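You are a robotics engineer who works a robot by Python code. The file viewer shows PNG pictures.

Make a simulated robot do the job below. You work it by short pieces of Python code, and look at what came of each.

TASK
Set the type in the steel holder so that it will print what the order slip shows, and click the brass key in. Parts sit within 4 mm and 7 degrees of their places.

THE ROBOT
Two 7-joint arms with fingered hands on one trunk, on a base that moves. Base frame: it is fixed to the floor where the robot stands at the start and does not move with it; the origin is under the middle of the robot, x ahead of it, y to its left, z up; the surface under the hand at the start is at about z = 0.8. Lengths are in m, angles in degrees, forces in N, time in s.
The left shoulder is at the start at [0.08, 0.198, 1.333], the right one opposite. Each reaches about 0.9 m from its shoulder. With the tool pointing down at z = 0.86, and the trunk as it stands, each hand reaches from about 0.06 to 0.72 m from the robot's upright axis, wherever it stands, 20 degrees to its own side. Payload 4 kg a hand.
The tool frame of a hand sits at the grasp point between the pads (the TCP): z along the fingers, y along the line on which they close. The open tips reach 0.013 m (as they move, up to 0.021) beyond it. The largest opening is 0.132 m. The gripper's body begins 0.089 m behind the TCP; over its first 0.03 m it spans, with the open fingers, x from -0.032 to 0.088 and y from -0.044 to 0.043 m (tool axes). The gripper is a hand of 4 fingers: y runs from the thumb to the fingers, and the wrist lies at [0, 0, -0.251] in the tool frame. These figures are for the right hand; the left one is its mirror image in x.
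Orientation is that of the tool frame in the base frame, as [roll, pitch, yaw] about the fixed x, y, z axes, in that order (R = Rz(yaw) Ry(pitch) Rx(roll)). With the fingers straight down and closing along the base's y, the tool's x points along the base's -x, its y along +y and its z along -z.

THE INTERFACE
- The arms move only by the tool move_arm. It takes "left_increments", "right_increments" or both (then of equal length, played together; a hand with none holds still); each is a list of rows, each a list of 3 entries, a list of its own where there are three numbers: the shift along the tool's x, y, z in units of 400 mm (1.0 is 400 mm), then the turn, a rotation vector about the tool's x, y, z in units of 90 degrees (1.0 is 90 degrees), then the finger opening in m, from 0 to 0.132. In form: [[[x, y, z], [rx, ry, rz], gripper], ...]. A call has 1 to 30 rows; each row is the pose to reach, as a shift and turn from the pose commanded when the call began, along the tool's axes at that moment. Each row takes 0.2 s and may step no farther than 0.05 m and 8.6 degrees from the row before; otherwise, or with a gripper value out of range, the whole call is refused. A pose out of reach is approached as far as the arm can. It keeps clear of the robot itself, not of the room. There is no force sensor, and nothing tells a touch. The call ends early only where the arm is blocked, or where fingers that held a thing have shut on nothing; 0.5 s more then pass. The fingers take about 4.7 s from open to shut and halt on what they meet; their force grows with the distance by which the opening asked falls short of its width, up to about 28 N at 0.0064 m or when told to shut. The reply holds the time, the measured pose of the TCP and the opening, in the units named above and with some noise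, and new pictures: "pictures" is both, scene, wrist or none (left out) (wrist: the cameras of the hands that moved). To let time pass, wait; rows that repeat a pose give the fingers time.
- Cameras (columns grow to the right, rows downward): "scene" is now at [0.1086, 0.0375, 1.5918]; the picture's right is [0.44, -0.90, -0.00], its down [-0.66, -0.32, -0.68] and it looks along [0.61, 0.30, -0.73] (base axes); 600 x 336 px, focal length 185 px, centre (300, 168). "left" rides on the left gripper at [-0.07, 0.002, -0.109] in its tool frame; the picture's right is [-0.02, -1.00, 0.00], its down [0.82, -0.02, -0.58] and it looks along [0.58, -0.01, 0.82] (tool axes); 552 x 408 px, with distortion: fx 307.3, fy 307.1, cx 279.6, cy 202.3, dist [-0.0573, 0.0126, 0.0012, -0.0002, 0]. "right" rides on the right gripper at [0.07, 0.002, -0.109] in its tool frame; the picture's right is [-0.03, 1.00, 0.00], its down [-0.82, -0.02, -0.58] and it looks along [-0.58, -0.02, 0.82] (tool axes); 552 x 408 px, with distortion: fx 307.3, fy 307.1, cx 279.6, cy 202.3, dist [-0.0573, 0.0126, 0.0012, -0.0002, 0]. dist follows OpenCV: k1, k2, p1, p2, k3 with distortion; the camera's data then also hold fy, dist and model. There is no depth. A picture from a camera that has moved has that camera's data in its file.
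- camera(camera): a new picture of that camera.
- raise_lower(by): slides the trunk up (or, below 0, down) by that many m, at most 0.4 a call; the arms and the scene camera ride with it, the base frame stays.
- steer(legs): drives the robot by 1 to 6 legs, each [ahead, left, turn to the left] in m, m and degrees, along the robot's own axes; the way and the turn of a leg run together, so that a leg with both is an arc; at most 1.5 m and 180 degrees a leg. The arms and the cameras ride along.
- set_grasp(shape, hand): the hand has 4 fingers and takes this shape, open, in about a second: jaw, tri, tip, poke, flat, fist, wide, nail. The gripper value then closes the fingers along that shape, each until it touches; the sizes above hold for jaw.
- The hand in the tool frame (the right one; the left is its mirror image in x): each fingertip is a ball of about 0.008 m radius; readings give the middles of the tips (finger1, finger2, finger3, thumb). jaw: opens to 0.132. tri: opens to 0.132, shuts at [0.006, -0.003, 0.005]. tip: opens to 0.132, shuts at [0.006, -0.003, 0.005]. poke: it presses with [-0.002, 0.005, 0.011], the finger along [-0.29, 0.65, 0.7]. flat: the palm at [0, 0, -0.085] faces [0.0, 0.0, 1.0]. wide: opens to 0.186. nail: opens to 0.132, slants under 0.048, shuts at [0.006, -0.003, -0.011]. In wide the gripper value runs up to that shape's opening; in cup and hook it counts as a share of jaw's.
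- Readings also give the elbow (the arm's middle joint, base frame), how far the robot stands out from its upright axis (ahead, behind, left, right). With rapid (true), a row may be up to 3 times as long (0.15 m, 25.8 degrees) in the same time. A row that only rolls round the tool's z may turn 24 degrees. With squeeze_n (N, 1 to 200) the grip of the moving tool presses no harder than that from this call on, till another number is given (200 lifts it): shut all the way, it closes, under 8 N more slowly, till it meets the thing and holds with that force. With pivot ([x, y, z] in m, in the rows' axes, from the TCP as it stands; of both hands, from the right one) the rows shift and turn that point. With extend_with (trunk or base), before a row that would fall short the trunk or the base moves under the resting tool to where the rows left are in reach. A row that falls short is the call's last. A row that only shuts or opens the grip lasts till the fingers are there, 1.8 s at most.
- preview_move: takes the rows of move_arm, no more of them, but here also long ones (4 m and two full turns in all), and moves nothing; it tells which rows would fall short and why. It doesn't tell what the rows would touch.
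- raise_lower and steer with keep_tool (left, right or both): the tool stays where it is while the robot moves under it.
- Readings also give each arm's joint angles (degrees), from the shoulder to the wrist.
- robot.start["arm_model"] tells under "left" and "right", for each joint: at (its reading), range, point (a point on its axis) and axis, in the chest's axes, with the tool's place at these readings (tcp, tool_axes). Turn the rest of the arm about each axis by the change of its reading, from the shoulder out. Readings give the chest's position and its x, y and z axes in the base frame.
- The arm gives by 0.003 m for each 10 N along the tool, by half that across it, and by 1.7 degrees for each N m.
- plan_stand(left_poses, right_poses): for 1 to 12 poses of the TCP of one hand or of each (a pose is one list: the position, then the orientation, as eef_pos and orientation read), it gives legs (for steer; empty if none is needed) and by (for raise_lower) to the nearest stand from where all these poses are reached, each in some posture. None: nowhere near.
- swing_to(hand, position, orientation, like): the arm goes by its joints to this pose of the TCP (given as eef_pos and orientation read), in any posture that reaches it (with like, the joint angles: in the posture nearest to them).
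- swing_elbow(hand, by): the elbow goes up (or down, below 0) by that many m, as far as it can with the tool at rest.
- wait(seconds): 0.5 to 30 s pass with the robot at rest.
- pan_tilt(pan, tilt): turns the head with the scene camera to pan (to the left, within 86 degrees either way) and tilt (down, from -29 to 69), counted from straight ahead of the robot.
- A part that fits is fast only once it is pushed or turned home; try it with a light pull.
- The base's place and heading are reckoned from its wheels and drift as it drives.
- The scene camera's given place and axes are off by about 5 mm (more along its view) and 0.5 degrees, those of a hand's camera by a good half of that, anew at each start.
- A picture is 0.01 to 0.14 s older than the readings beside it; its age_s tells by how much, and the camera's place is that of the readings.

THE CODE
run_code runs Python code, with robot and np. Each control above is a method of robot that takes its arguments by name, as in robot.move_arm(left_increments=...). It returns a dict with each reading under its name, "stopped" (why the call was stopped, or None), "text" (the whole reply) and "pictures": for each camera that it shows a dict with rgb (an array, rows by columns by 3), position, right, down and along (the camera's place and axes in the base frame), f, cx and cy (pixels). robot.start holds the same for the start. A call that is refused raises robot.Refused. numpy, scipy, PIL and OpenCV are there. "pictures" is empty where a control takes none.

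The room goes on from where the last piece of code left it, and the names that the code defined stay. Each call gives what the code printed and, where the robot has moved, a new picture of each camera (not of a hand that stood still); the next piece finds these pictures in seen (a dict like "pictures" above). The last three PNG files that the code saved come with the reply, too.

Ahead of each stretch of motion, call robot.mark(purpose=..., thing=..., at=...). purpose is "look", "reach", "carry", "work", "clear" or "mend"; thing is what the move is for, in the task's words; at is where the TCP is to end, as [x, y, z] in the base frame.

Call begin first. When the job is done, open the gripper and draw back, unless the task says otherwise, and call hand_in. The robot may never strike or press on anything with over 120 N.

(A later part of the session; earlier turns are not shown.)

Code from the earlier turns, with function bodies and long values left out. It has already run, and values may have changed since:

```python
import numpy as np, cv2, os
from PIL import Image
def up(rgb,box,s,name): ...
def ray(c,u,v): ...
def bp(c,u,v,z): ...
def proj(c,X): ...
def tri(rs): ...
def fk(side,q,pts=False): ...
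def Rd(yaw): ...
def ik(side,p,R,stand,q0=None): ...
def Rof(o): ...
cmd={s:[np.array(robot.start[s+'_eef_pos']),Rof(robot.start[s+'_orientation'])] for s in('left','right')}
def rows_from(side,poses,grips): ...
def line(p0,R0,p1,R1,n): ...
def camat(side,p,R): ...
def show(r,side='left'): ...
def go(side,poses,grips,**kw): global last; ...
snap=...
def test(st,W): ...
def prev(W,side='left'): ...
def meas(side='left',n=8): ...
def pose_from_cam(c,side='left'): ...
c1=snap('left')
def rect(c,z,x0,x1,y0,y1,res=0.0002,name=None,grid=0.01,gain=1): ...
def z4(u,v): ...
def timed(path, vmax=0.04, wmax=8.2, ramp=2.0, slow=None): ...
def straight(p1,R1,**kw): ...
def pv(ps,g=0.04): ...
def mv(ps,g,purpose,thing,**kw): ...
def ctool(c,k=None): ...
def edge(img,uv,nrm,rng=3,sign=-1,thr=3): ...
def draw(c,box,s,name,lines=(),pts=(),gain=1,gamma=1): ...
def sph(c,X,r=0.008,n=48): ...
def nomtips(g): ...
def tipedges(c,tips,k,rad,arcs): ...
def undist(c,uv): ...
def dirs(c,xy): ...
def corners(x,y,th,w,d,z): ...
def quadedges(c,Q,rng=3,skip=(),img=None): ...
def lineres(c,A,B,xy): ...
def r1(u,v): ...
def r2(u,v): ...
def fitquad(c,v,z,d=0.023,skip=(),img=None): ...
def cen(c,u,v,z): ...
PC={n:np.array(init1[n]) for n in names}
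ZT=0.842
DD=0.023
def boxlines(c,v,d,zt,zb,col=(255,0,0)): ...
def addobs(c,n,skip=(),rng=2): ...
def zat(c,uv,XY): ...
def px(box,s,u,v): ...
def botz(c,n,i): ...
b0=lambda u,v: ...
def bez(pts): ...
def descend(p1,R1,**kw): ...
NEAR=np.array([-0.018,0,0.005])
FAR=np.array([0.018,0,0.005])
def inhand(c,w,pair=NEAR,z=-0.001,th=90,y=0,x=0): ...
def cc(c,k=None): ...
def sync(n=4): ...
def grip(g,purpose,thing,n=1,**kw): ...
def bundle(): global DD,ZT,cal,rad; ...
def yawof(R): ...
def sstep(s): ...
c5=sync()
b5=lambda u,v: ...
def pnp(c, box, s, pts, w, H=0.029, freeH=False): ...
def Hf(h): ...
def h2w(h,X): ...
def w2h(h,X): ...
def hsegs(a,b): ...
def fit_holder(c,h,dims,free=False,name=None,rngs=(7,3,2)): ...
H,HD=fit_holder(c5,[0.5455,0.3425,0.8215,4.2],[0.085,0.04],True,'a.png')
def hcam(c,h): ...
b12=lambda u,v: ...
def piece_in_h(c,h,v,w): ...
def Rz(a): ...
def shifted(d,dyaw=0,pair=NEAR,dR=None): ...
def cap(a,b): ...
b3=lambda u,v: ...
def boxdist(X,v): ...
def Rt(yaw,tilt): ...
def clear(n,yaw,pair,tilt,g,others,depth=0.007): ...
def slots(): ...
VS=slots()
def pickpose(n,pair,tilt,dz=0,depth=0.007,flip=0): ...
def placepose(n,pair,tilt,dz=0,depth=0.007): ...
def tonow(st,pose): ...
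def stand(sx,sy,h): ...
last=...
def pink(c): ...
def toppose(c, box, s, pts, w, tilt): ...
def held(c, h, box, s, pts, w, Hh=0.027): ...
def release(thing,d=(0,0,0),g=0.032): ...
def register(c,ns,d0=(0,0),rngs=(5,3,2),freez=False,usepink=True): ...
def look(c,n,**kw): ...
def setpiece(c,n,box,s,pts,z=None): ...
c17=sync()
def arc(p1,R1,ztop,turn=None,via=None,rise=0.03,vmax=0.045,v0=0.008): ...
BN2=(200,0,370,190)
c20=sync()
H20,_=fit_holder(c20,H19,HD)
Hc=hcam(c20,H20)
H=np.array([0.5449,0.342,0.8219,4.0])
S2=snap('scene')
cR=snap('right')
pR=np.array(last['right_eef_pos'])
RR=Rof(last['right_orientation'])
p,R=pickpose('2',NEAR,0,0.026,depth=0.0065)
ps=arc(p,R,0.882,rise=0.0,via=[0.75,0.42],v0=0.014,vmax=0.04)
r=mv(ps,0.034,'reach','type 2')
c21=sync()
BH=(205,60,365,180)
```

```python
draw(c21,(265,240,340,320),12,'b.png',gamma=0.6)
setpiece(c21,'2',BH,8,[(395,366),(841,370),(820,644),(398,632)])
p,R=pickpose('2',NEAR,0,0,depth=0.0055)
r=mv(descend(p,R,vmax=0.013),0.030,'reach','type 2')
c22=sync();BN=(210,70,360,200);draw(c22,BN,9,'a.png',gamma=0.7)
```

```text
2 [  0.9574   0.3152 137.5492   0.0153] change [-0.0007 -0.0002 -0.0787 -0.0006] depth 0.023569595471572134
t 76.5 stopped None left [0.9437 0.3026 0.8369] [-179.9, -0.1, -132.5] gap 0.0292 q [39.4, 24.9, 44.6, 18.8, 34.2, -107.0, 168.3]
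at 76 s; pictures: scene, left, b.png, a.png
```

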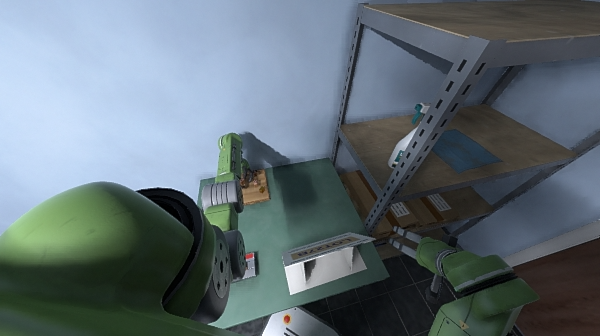

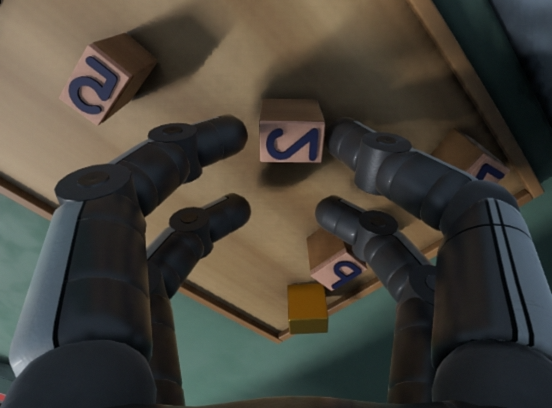

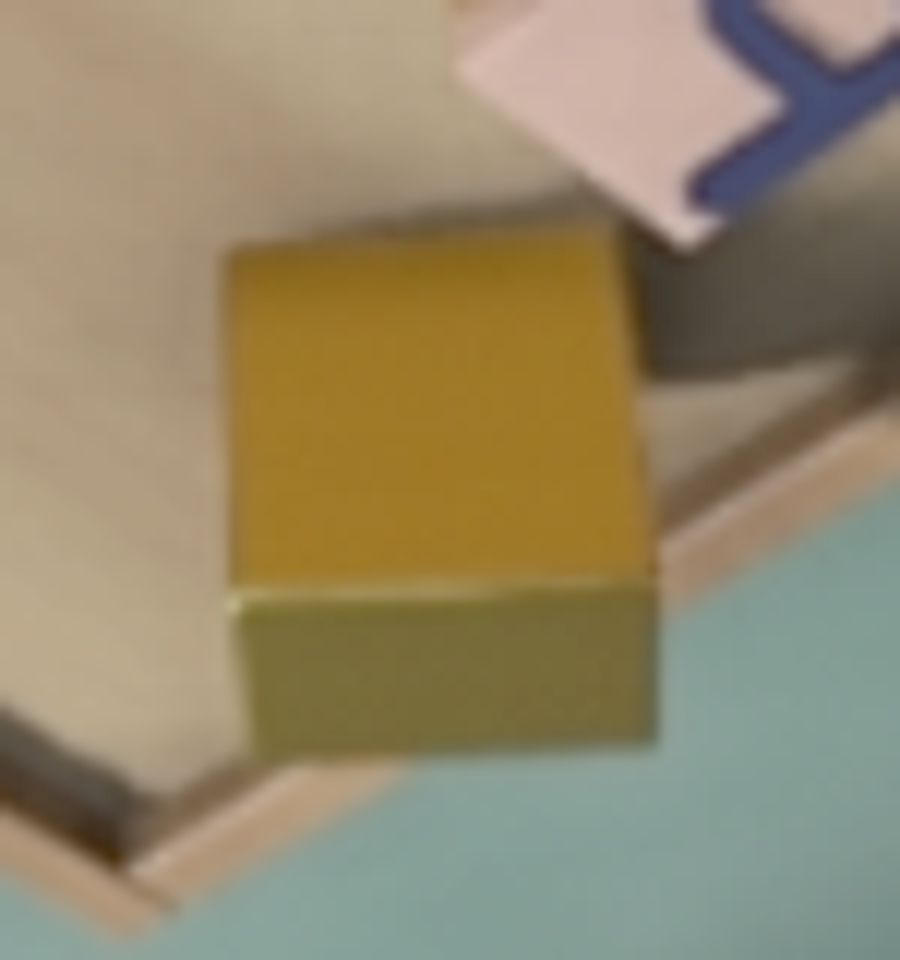

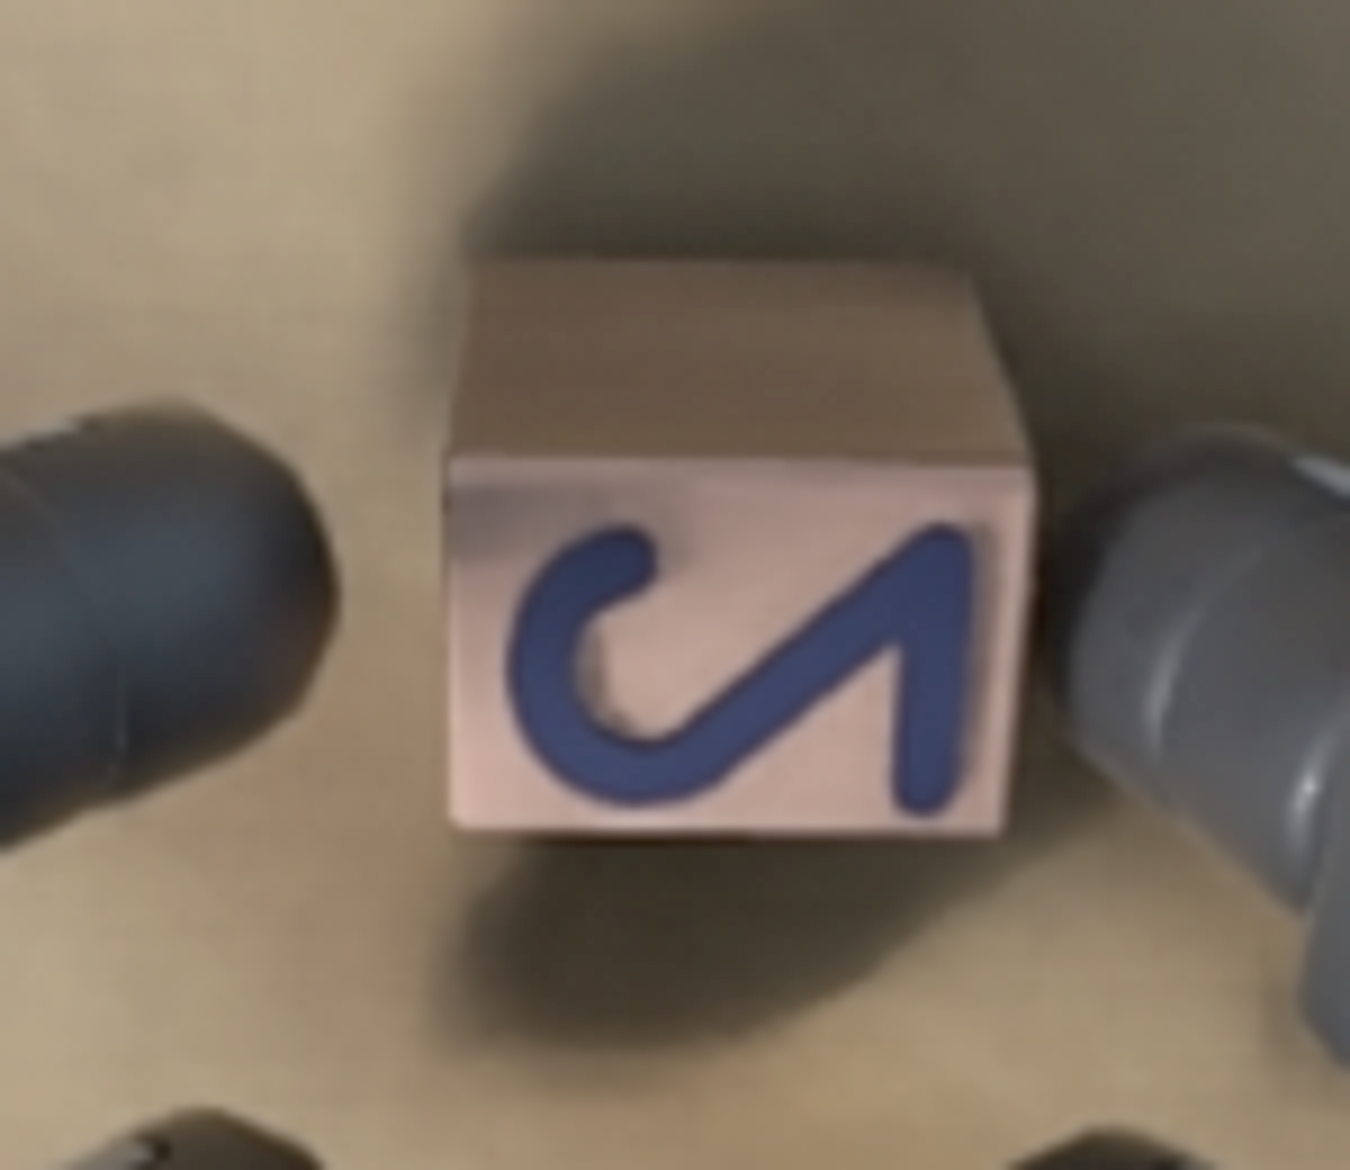

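```python
t2=toppose(c22,BN,9,[(446,483),(1037,492),(1003,836),(453,828)],0.0153,0)
def pinch(thing,d):
    p,R=cmd['left'];p=p+R@np.array(d);robot.mark(purpose='reach',thing=thing,at=p.tolist())
    if np.linalg.norm(d)>0: r=go('left',[(p,R),(p,R)],[0.030,0.0],squeeze_n=6)
    else: r=go('left',[(p,R)],[0.0],squeeze_n=6)
    print(r['left_fingertips']);return r
r=pinch('type 2',[0,t2[1],0])
c23=sync();draw(c23,BN,9,'b.png',gamma=0.7)
tp=c23['tips'];assert 0.032<tp[0,1]-tp[3,1]<0.038
VS['2']=-0.0079+0.0005+0.0076
p,R=placepose('2',NEAR,0,0.018,depth=0.0065);p=p+Rz(H[3])@[0,0.005,0]
ps=arc(p,R,0.89,rise=0.028,via=[0.72,0.44],vmax=0.04);print(len(ps))
print(np.array([q[0]+q[1]@NEAR-[0,0,0.021] for q in ps[:10]]),pv(ps))
```

```text
top centre [-0.0182 -0.0018 -0.001 ] from pinch (along, across, down) [-0.0002 -0.0018 -0.006 ] yaw -0.5 w 0.0153 rms 0.04
t 78.5 stopped None left [0.9471 0.3007 0.8368] [-179.9, -0.1, -132.5] gap 0.0126 q [39.3, 25.4, 44.1, 18.6, 34.1, -106.7, 168.3]
[[-0.0181, 0.0178, 0.005], [0.0179, 0.0055, 0.006], [0.0172, -0.0072, 0.0054], [-0.0179, -0.0162, 0.0043]]
22
[[0.9593 0.314  0.8135]
 [0.9593 0.314  0.8232]
 [0.9593 0.314  0.8386]
 [0.9448 0.3214 0.8483]
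 [0.9232 0.3308 0.8527]
 [0.9007 0.339  0.8553]
 [0.8781 0.3459 0.8572]
 [0.8553 0.3516 0.8585]
 [0.8322 0.3563 0.8593]
 [0.8089 0.36   0.8599]] every row is in reach
at 79 s; pictures: scene, left, b.png
```

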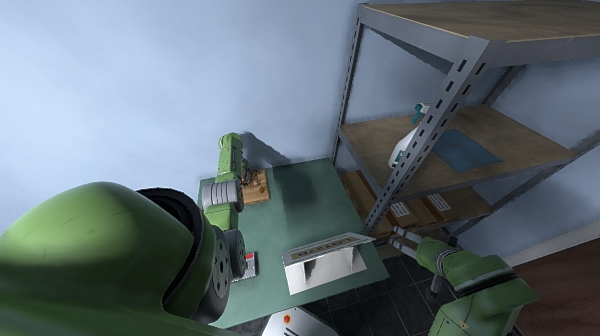

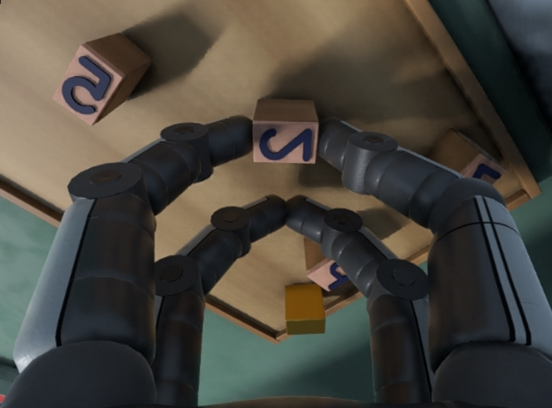

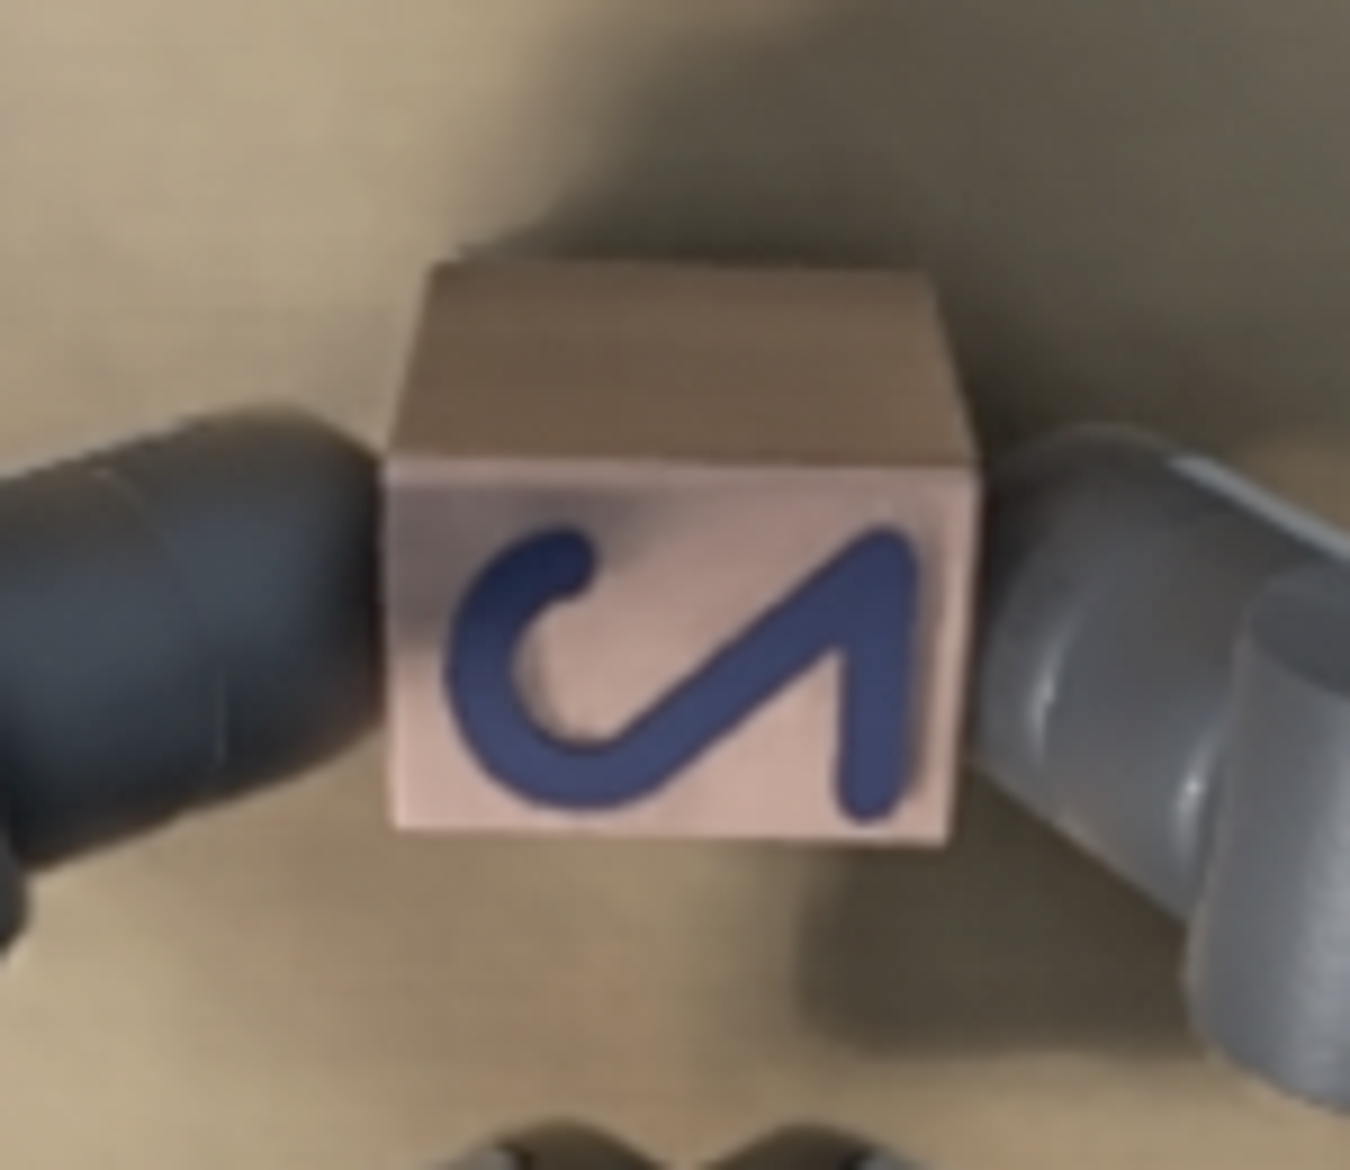

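```python
r=mv(ps,0.0,'carry','type 2');print(r['chest position'])
c24=sync();H24,_=fit_holder(c24,H,HD,name='b.png',rngs=(8,4,2));BN=(210,40,360,190);draw(c24,BN,9,'a.png',gamma=0.6)
print(w2h(H24,c24['tcp'][0]+c24['tcp'][1]@NEAR))
```

```text
t 84.3 stopped None left [0.5412 0.3651 0.8545] [-179.8, -0.1, 94.1] gap 0.0119 q [68.8, -66.7, 61.4, 107.8, 45.9, -128.7, 17.7]
[0.2168, 0.1606, 1.3124]
holder [ 0.5441  0.3415  0.8218  4.0167 -0.0457  0.0098] [0.0853 0.0403] [20 20 15] 0.22
[-0.0012  0.0057  0.0276]
at 84 s; pictures: scene, left, b.png, a.png
```

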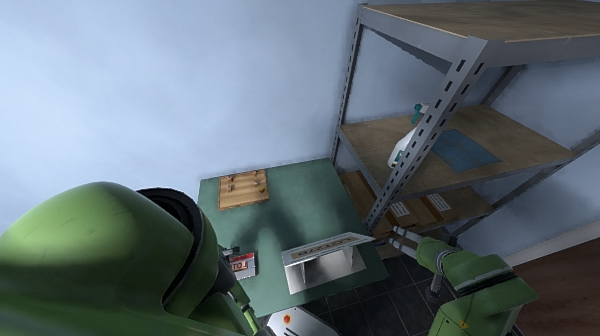

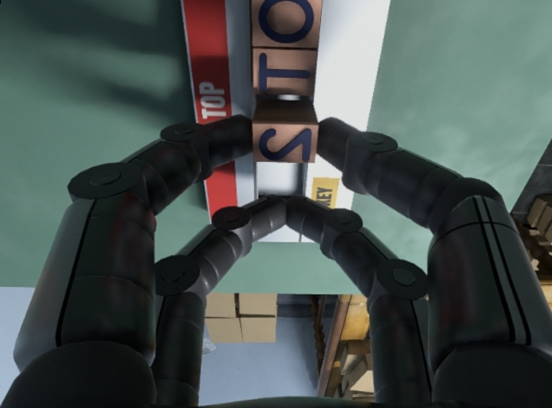

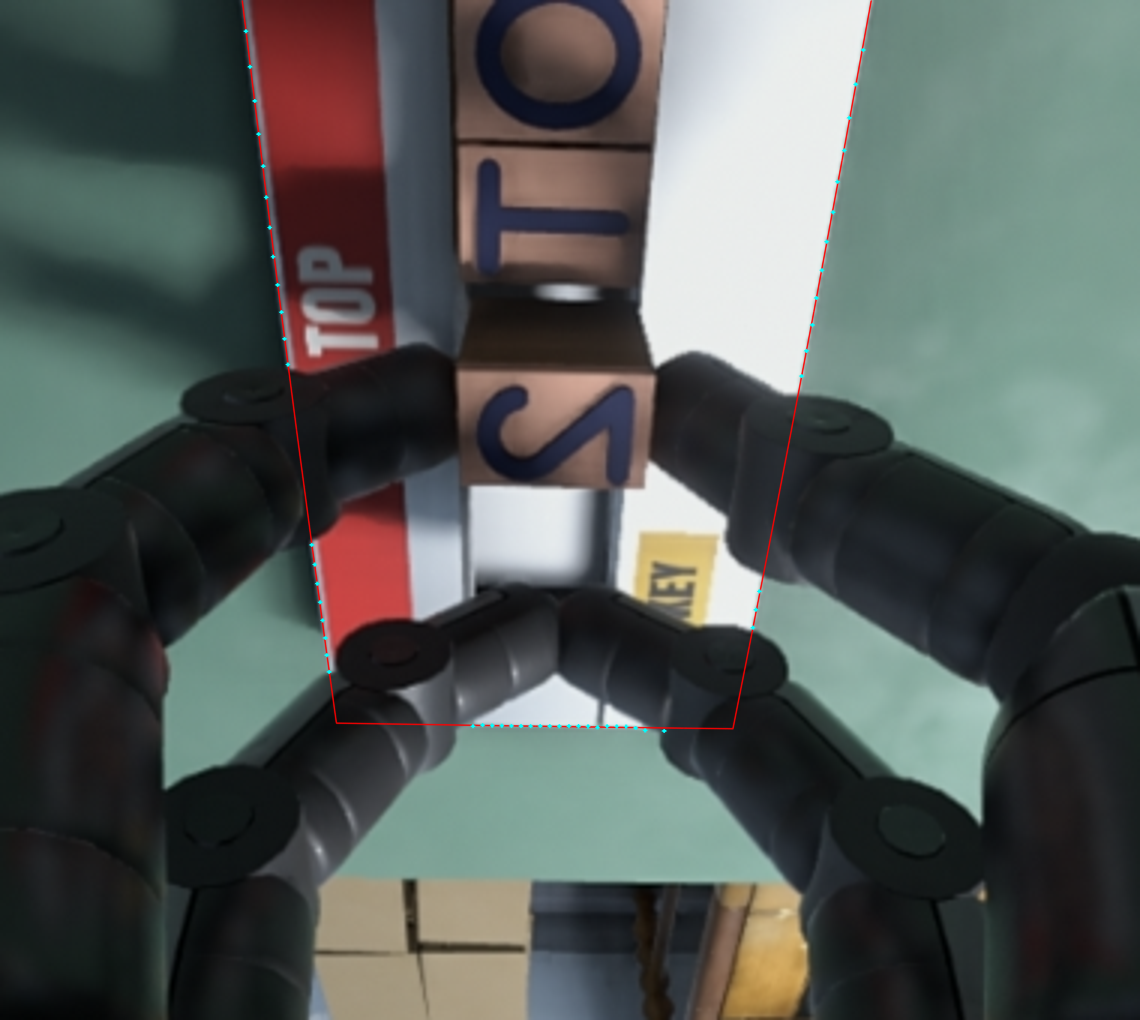

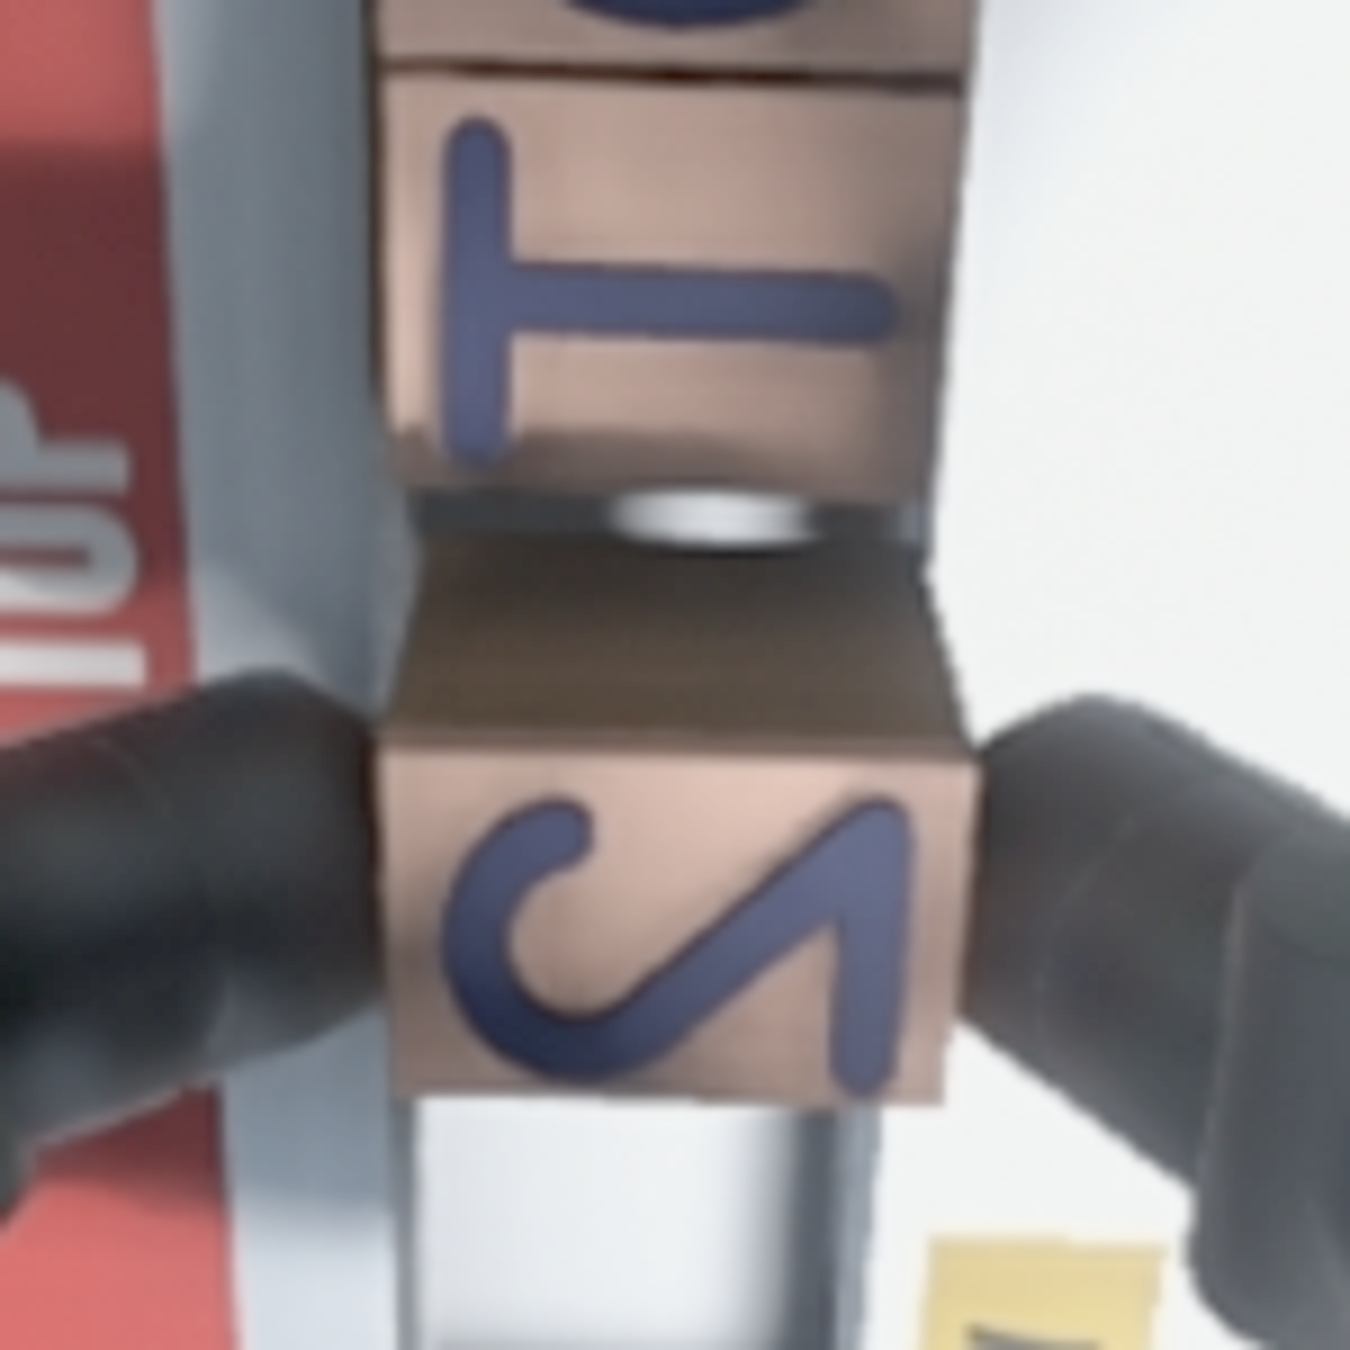

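```python
v=held(c24,H24,BN,9,[(381,753),(980,765),(943,1107),(392,1095),(421,540),(920,551)],0.0153)
Hc=hcam(c24,H24);e=bp(Hc,*px(BN,9,690,490),0.0172);print(e)
gap=v[1]-v[6]/2-e[1];print('gap',gap);assert 0.003<gap<0.008 and abs(v[0])<0.002 and 0.031<v[2]<0.037
def insert(thing,du,gap,dz,dyaw,pair,final=0.0):
    p,R=shifted([du,-(gap-0.0013),dz+0.001],dyaw,pair)
    ps=descend(p,R,vmax=0.006)
    p2,_=shifted([du,-(gap-final),dz],dyaw,pair)
    ps[-1]=((p+p2)/2,R);ps.append((p2,R))
    return mv(ps,0.0,'carry',thing)
r=insert('type 2',-v[0],gap,0.0160-v[2],-np.degrees(v[5]),NEAR)
c25=sync();H25,_=fit_holder(c25,H24,HD);draw(c25,BN2,7,'a.png',gamma=0.6)
print(w2h(H25,c25['tcp'][0]+c25['tcp'][1]@NEAR))
```

```text
top [-0.0005  0.0052  0.0346] rot [-0.5  0.2  0.1] w 0.0151 rms 0.11 
 top near [-0.0005 -0.0024  0.0347] top far [-0.0005  0.0127  0.0346] bottom near [-0.0006 -0.0026  0.0077]
[-0.0011 -0.0079  0.0172]
gap 0.005480180032221306
t 86.2 stopped None left [0.5426 0.3598 0.8384] [179.7, 0.0, 94.2] gap 0.0119 q [67.6, -65.5, 58.1, 107.5, 43.4, -124.2, 16.1]
holder [ 0.5449  0.3412  0.8224  4.1574 -0.0775 -0.0407] [0.0853 0.0403] [17 31 15] 0.14
[-0.0009  0.0007  0.011 ]
at 86 s; pictures: scene, left, a.png
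```

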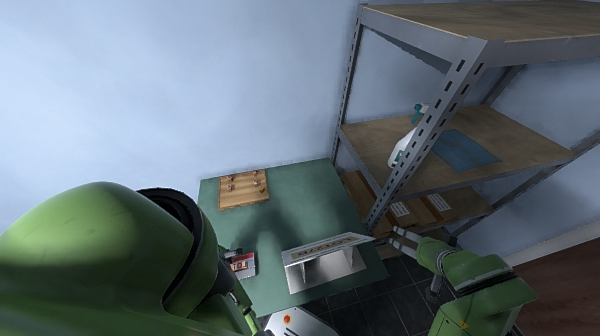

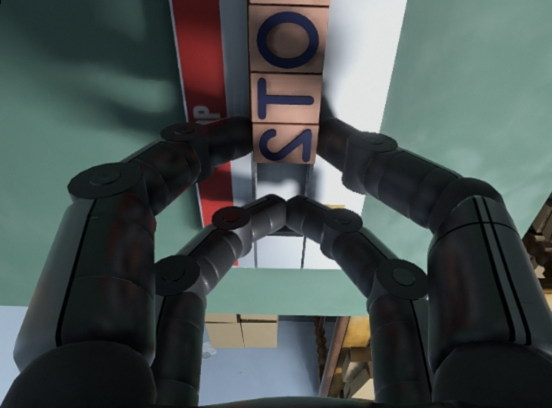

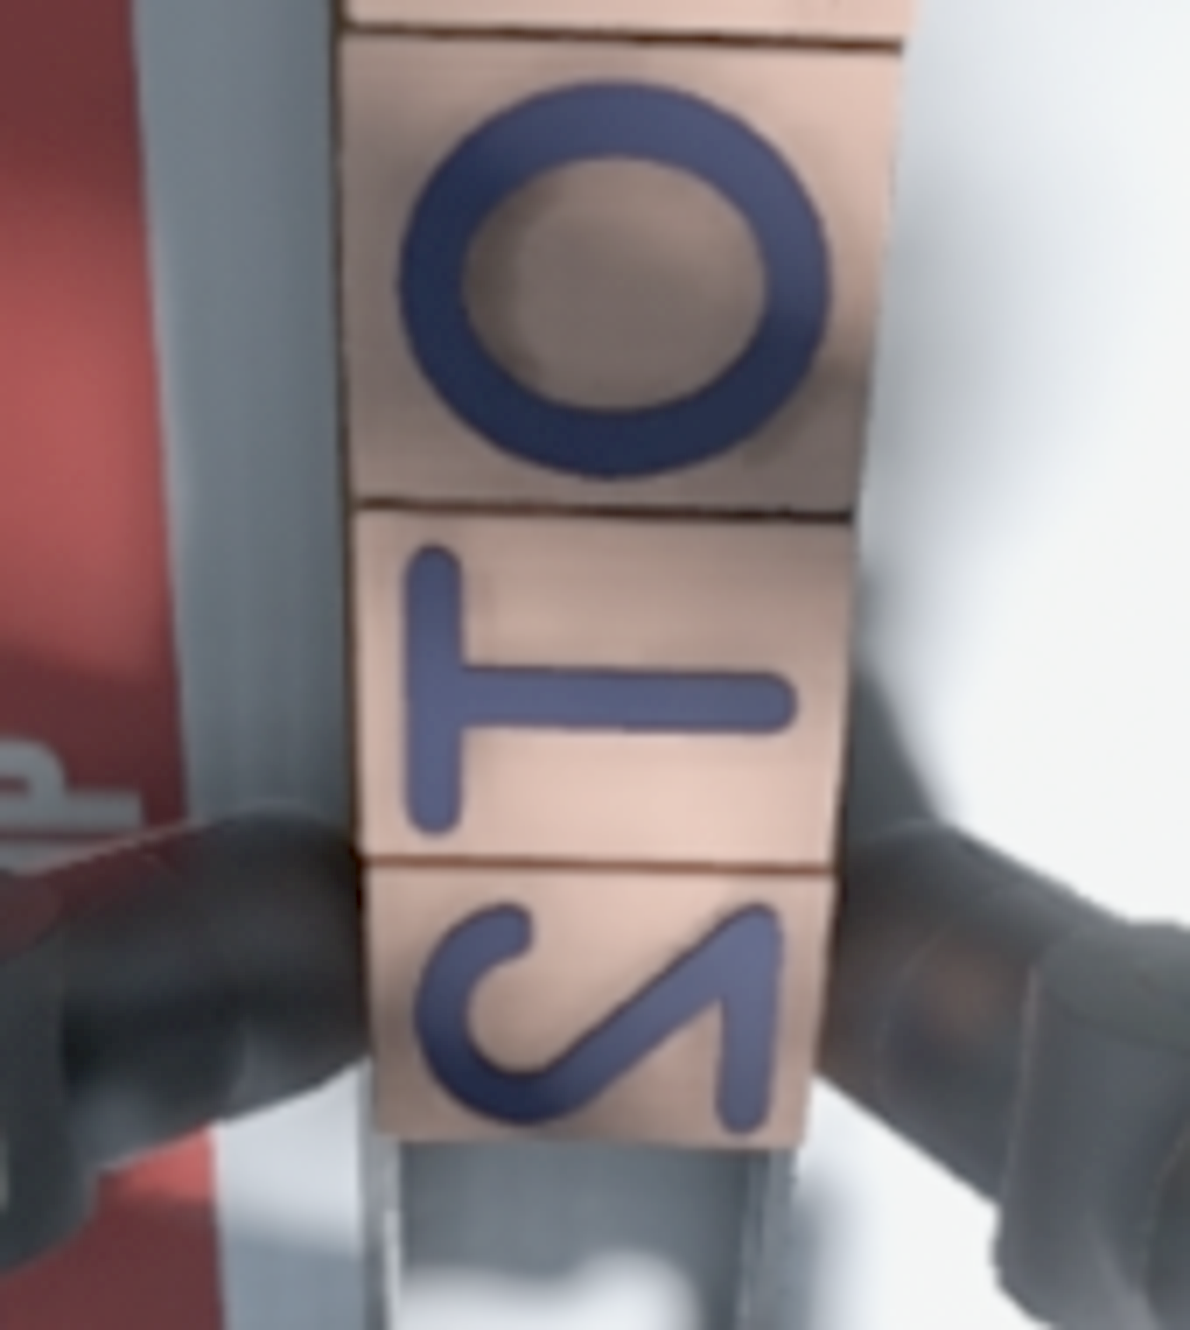

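```python
r=release('type 2',g=0.030)
c26=sync();H26,_=fit_holder(c26,H25,HD);draw(c26,BN2,7,'a.png',gamma=0.6)
C1=cc(c1);g=c1['rgb'].astype(float)
E=[edge(g[...,2],np.array([119+(201-119)*(v-30)/291.,v]),np.array([1.,0]),6,-1,3) for v in list(range(5,110,10))+list(range(120,318,10))]
E=[e for e in E if e is not None]
for zt in(0.80,0.804):
    X=np.array([bp(C1,*e,zt) for e in E]);k_=np.polyfit(X[:,1],X[:,0],1);print('table edge',zt,np.degrees(np.arctan(-k_[0])),'x at y=.25',np.polyval(k_,0.25),np.std(X[:,0]-np.polyval(k_,X[:,1])))
Cn=[edge(g[...,0],np.array([262.,v]),np.array([1.,0]),4,-1,1) for v in range(326,394,6)]
D=np.array([ray(C1,*e)[1] for e in Cn if e is not None]);sl_=D[:,0]/D[:,1];print(sl_.mean(),sl_.std(),C1['position'])
print('spot',tri([ray(C1,*px((180,300),5,603,252)),ray(cc(c5),203,350)]))
for yc in(1.62,1.68):
    xc=C1['position'][0]+sl_.mean()*(yc-C1['position'][1]);print('wall x at y=.25',xc-k_[0]*(yc-0.25))
draw(c1,(0,0,220,330),4,'b.png');draw(c22,(400,0,552,250),5,'c.png',gamma=0.7)
ct=ctool(c17)
for uv in [(82,178),(54,188),(75,205),(15,335),(496,210),(527,215),(551,290)]:
    p,d=ray(ct,*uv);print(uv,[p+d*(x-p[0])/d[0] for x in(-0.029,-0.022)])
```

```text
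t 87.7 stopped None left [0.5424 0.3598 0.8377] [179.8, 0.0, 94.2] gap 0.0335 q [67.5, -65.5, 58.2, 107.5, 43.4, -124.3, 16.3]
holder [ 0.5449  0.342   0.8216  4.0953 -0.1001  0.0232] [0.0853 0.0403] [16 39 18] 0.16
table edge 0.8 4.244603424368579 x at y=.25 1.0519122671303243 0.00044608579396730193
table edge 0.804 4.244603424368721 x at y=.25 1.0500639938959464 0.000438363620585545
0.0013103113926424923 0.0006378354959489432 [0.95   0.1851 1.0311]
spot (array([0.7585, 1.6443, 0.2207]), [0.0007, 0.0007])
wall x at y=.25 1.0535180500059373
wall x at y=.25 1.058049756444317
(82, 178) [array([-0.029 ,  0.0486, -0.0457]), array([-0.022 ,  0.0571, -0.0342])]
(54, 188) [array([-0.029 ,  0.0526, -0.0501]), array([-0.022 ,  0.0619, -0.0394])]
(75, 205) [array([-0.029 ,  0.0444, -0.0563]), array([-0.022 ,  0.0522, -0.0468])]
(15, 335) [array([-0.029 ,  0.037 , -0.0847]), array([-0.022 ,  0.0434, -0.0806])]
(496, 210) [array([-0.029 , -0.0426, -0.0555]), array([-0.022 , -0.0516, -0.0458])]
(527, 215) [array([-0.029 , -0.0485, -0.0571]), array([-0.022 , -0.0586, -0.0477])]
(551, 290) [array([-0.029 , -0.0392, -0.0764]), array([-0.022 , -0.0475, -0.0708])]
at 88 s; pictures: scene, left, a.png, b.png, c.png
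```

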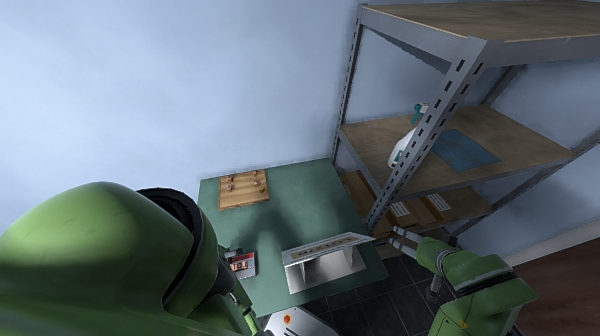

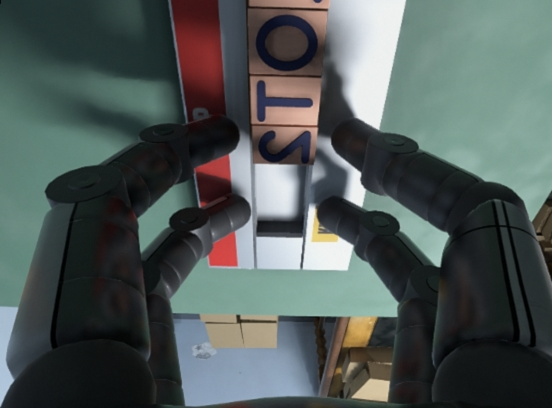

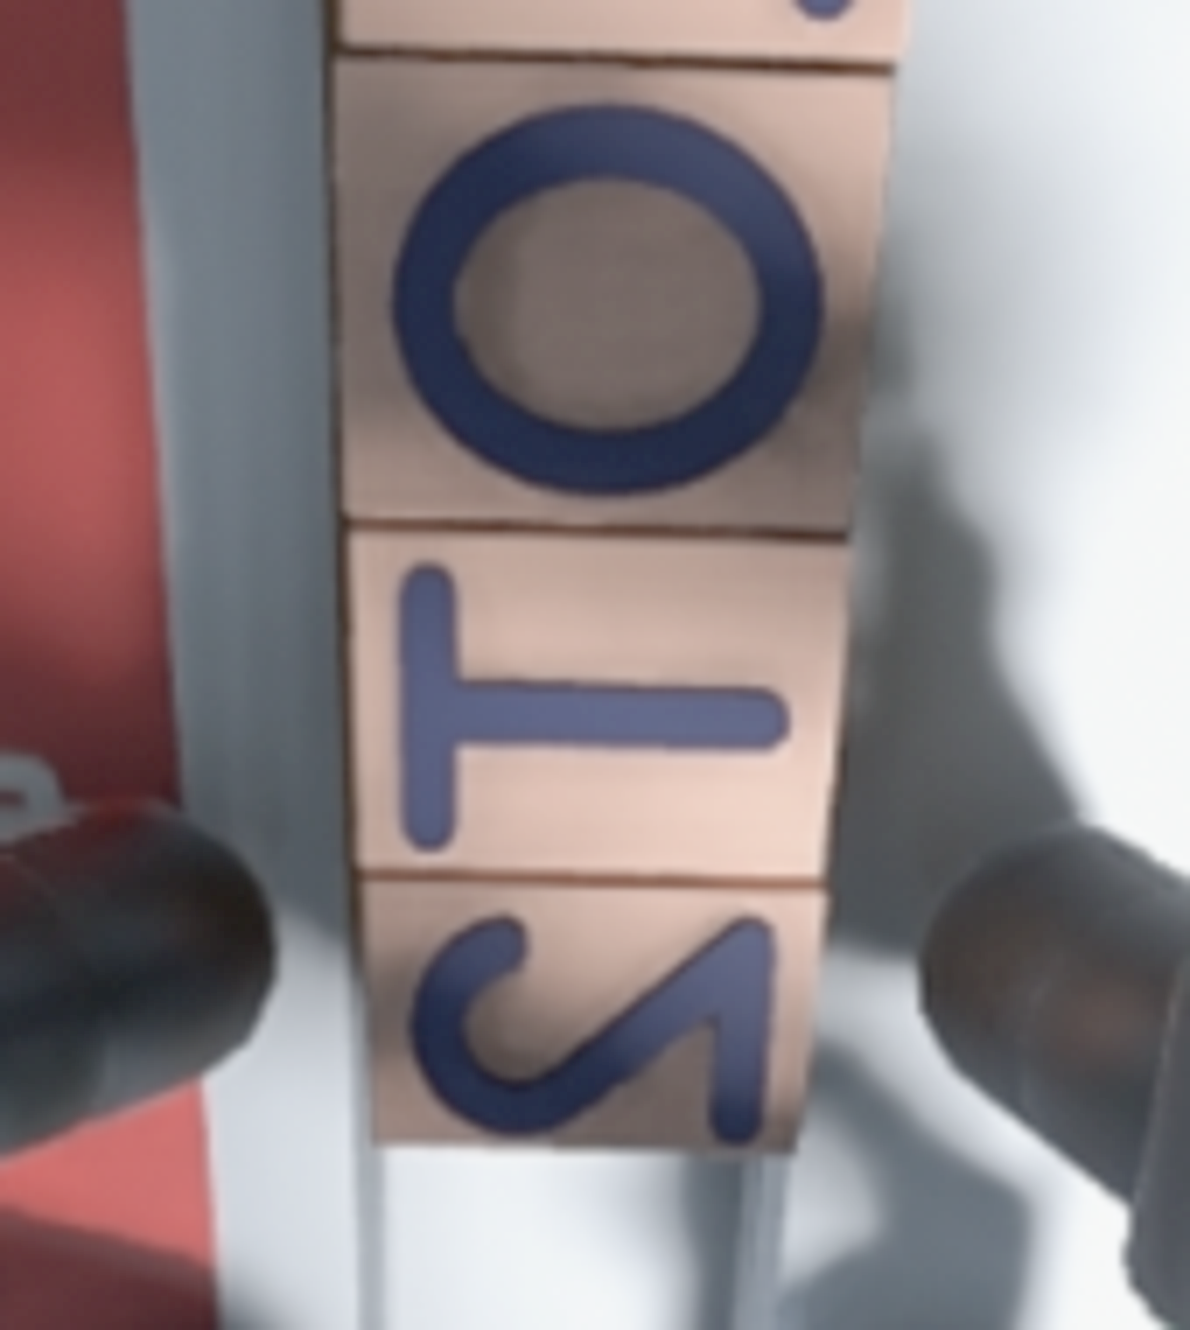

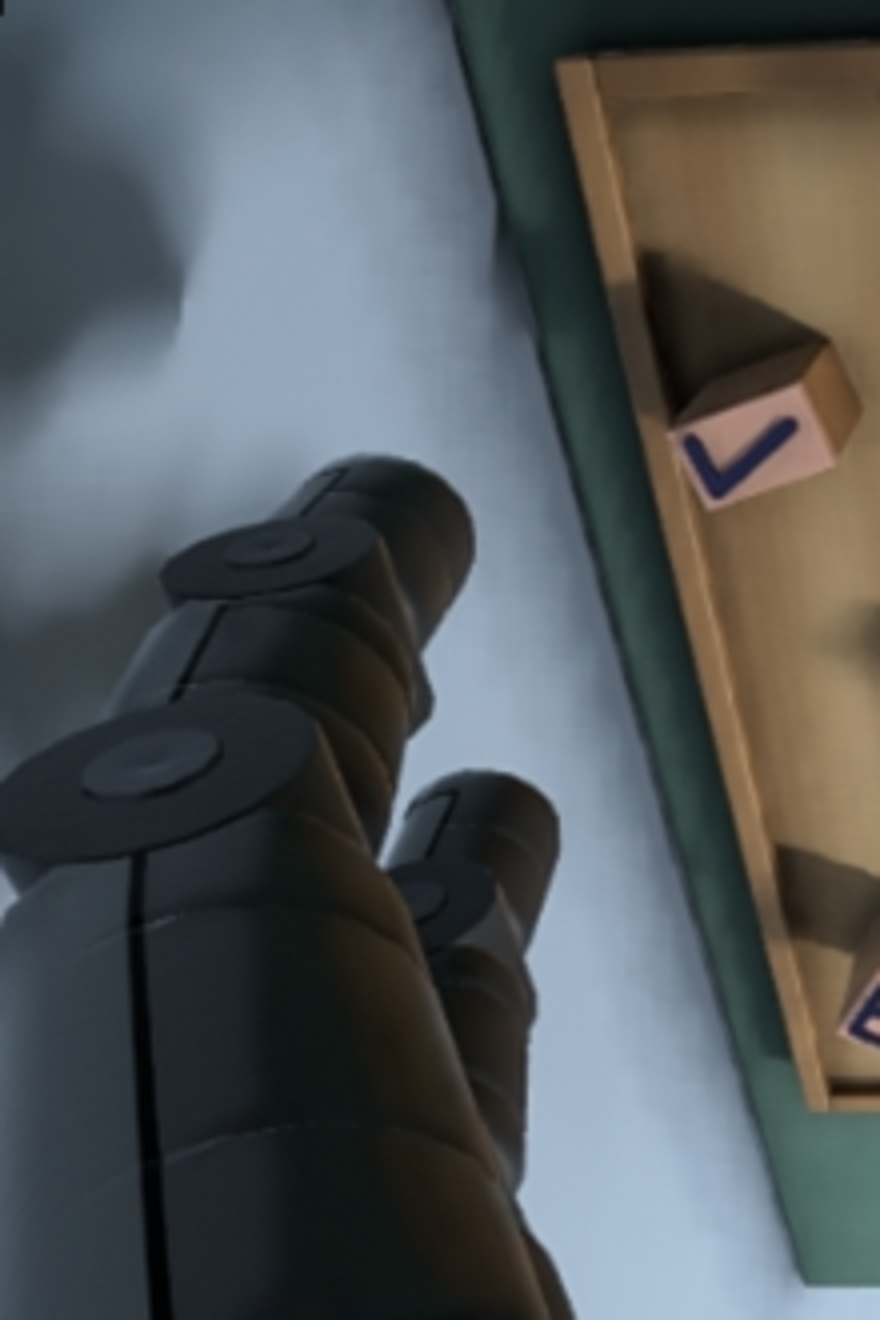

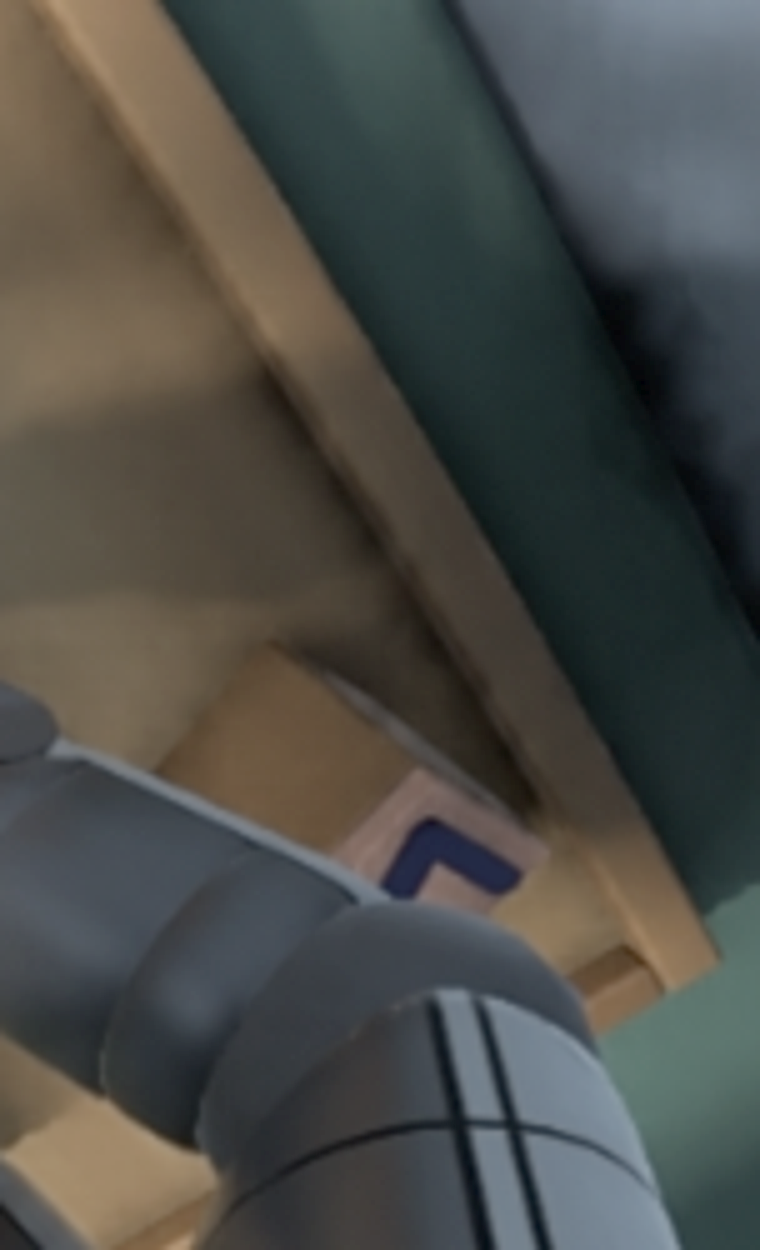

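```python
Hc=hcam(c26,H26);print([bp(Hc,*px(BN2,7,*p),0.0172) for p in[(600,528),(592,878),(585,1148)]])
nW=np.array([np.cos(np.radians(4.25)),np.sin(np.radians(4.25)),0]);pW=np.array([1.0532,0.2475,0])
def wallclear(p,R,g=0.030):
    B=[]
    for x in(-0.018,0.018):
        for sg in(1,-1):
            B+=[([x,sg*(g/2+0.008),0.005],0.0085),([x,sg*(g*0.4+0.026),-0.013],0.013),([x,sg*(g*0.25+0.041),-0.043],0.015),([x,sg*0.03,-0.095],0.02)]
    B+=[([-0.072,0.002,-0.112],0.026),([0,0,-0.15],0.05),([0,0,-0.251],0.062)]
    return min((round(float((pW-(p+R@np.array(b)))@nW-r_)*1000),i) for i,(b,r_) in enumerate(B))
print('7 direct',wallclear(*pickpose('7',FAR,-29)),wallclear(*pickpose('7',NEAR,0)),'by sides',wallclear(*pickpose('7',FAR,8,flip=-90),g=0.022),clear('7',PC['7'][2],FAR,8,0.024,'BP5K'))
print('B',[wallclear(*pickpose('B',FAR,t)) for t in(-33,-40,-45)])
res=[]
for x in np.arange(0.87,0.975,0.01):
    for y in np.arange(0.28,0.34,0.01):
        for th in(4,22.5):
            PC['x']=np.array([x,y,th,0.014])
            a=clear('x',th,FAR,8,0.036,'BP5K')[0];b=clear('x',th+90,NEAR,0,0.034,'BP5K')[0]
            res.append((min(a,b),round(x,3),round(y,3),th,a,b))
del PC['x'];res.sort(reverse=True)
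for q in res[:25]: print([float(v) for v in q])
```

```text
[array([ 0.    , -0.0245,  0.0172]), array([-0.0002, -0.0074,  0.0172]), array([-0.0003,  0.0081,  0.0172])]
7 direct (-16, 2) (-13, 2) by sides (25, 10) (8.5, 'P')
B [(5, 1), (8, 1), (11, 1)]
[19.4, 0.87, 0.3, 4.0, 26.5, 19.4]
[19.2, 0.89, 0.3, 4.0, 22.0, 19.2]
[18.5, 0.88, 0.3, 4.0, 23.9, 18.5]
[18.0, 0.87, 0.29, 4.0, 18.0, 28.9]
[17.6, 0.87, 0.3, 22.5, 25.8, 17.6]
[16.4, 0.88, 0.29, 22.5, 16.4, 20.7]
[16.3, 0.87, 0.29, 22.5, 16.3, 24.9]
[15.0, 0.89, 0.29, 4.0, 15.0, 29.1]
[14.5, 0.88, 0.29, 4.0, 14.5, 28.5]
[13.1, 0.9, 0.3, 4.0, 13.1, 19.9]
[12.5, 0.87, 0.31, 22.5, 33.0, 12.5]
[12.0, 0.88, 0.3, 22.5, 20.2, 12.0]
[11.0, 0.87, 0.28, 4.0, 11.0, 23.9]
[10.9, 0.87, 0.32, 22.5, 38.4, 10.9]
[10.3, 0.87, 0.31, 4.0, 35.6, 10.3]
[10.2, 0.89, 0.3, 22.5, 11.8, 10.2]
[10.2, 0.87, 0.33, 22.5, 43.9, 10.2]
[10.1, 0.9, 0.29, 4.0, 10.1, 29.5]
[10.0, 0.9, 0.31, 4.0, 14.9, 10.0]
[9.8, 0.91, 0.31, 4.0, 9.8, 10.8]
[9.8, 0.9, 0.28, 4.0, 9.8, 19.5]
[9.4, 0.88, 0.28, 22.5, 9.4, 30.0]
[9.3, 0.89, 0.31, 4.0, 22.3, 9.3]
[9.2, 0.93, 0.31, 4.0, 9.2, 12.0]
[9.1, 0.92, 0.31, 4.0, 9.1, 11.6]
at 88 s; pictures: none, as the robot has not moved
```

```python
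p,R=pickpose('7',FAR,8,0.030,depth=0.0065,flip=-90)
ps=arc(p,R,0.885,rise=0.02,via=[0.72,0.44],v0=0.012,vmax=0.04);print(len(ps),min(wallclear(*q) for q in ps))
r=mv(ps,[0.030]*4+[0.025]*(len(ps)-4),'reach','type 7');print(r['chest position'])
c27=sync();BF=(205,100,365,230);draw(c27,BF,8,'a.png',boxlines(cc(c27),PC['7'],DD,ZT,ZT-0.027)[:1],gamma=0.6)
```

```text
17 (24, 10)
t: 89.1
left_eef_pos: [0.5524, 0.3635, 0.8631]
left_orientation: [179.7, -0.6, 91.9]
left_finger_gap: 0.028
left_shape: tip
left_fingertips: [[-0.0173, 0.0233, 0.0064], [0.0183, 0.023, 0.0048], [0.0185, -0.0226, 0.0053], [-0.0175, -0.0231, 0.0063]]
left_joint angles: [66.0, -65.5, 61.7, 108.4, 47.3, -131.1, 19.7]
left_elbow: [0.2883, 0.2115, 1.0729]
right_eef_pos: [0.4397, -0.2406, 1.0542]
right_orientation: [-179.9, 35.1, 144.0]
right_finger_gap: 0.1316
right_shape: jaw
right_fingertips: [[0.0179, 0.0746, 0.0055], [-0.0179, 0.0739, 0.005], [-0.0186, -0.0745, 0.0042], [0.0172, -0.074, 0.0047]]
right_joint angles: [-1.7, -53.2, 72.8, 116.6, 134.4, 126.3, 46.4]
right_elbow: [0.1279, -0.0191, 1.0666]
left joints allow a turn about the tool's z of: [210.0, -150.0]
trunk travel left (down, up): [-0.722, 0.118]
robot x, y, heading: [0.2141, 0.1592, -36.2]
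stands out: [0.448, 0.275, 0.421, 0.275]
chest position: [0.2167, 0.1605, 1.3124]
chest axes: [[0.8063, -0.5915, -0.0002], [0.5915, 0.8063, 0.0002], [0.0001, -0.0003, 1.0]]
head pan, tilt: [25.8, 46.9]
stopped in row 3 (left hand): the held thing left the tool; the commanded pose is now the measured one
t 89.1 stopped stopped in row 3 (left hand): the held thing left the tool; the commanded pose is now the measured one left [0.5524 0.3635 0.8631] [179.7, -0.6, 91.9] gap 0.028 q [66.0, -65.5, 61.7, 108.4, 47.3, -131.1, 19.7]
[0.2167, 0.1605, 1.3124]
at 89 s; pictures: scene, left, a.png
```

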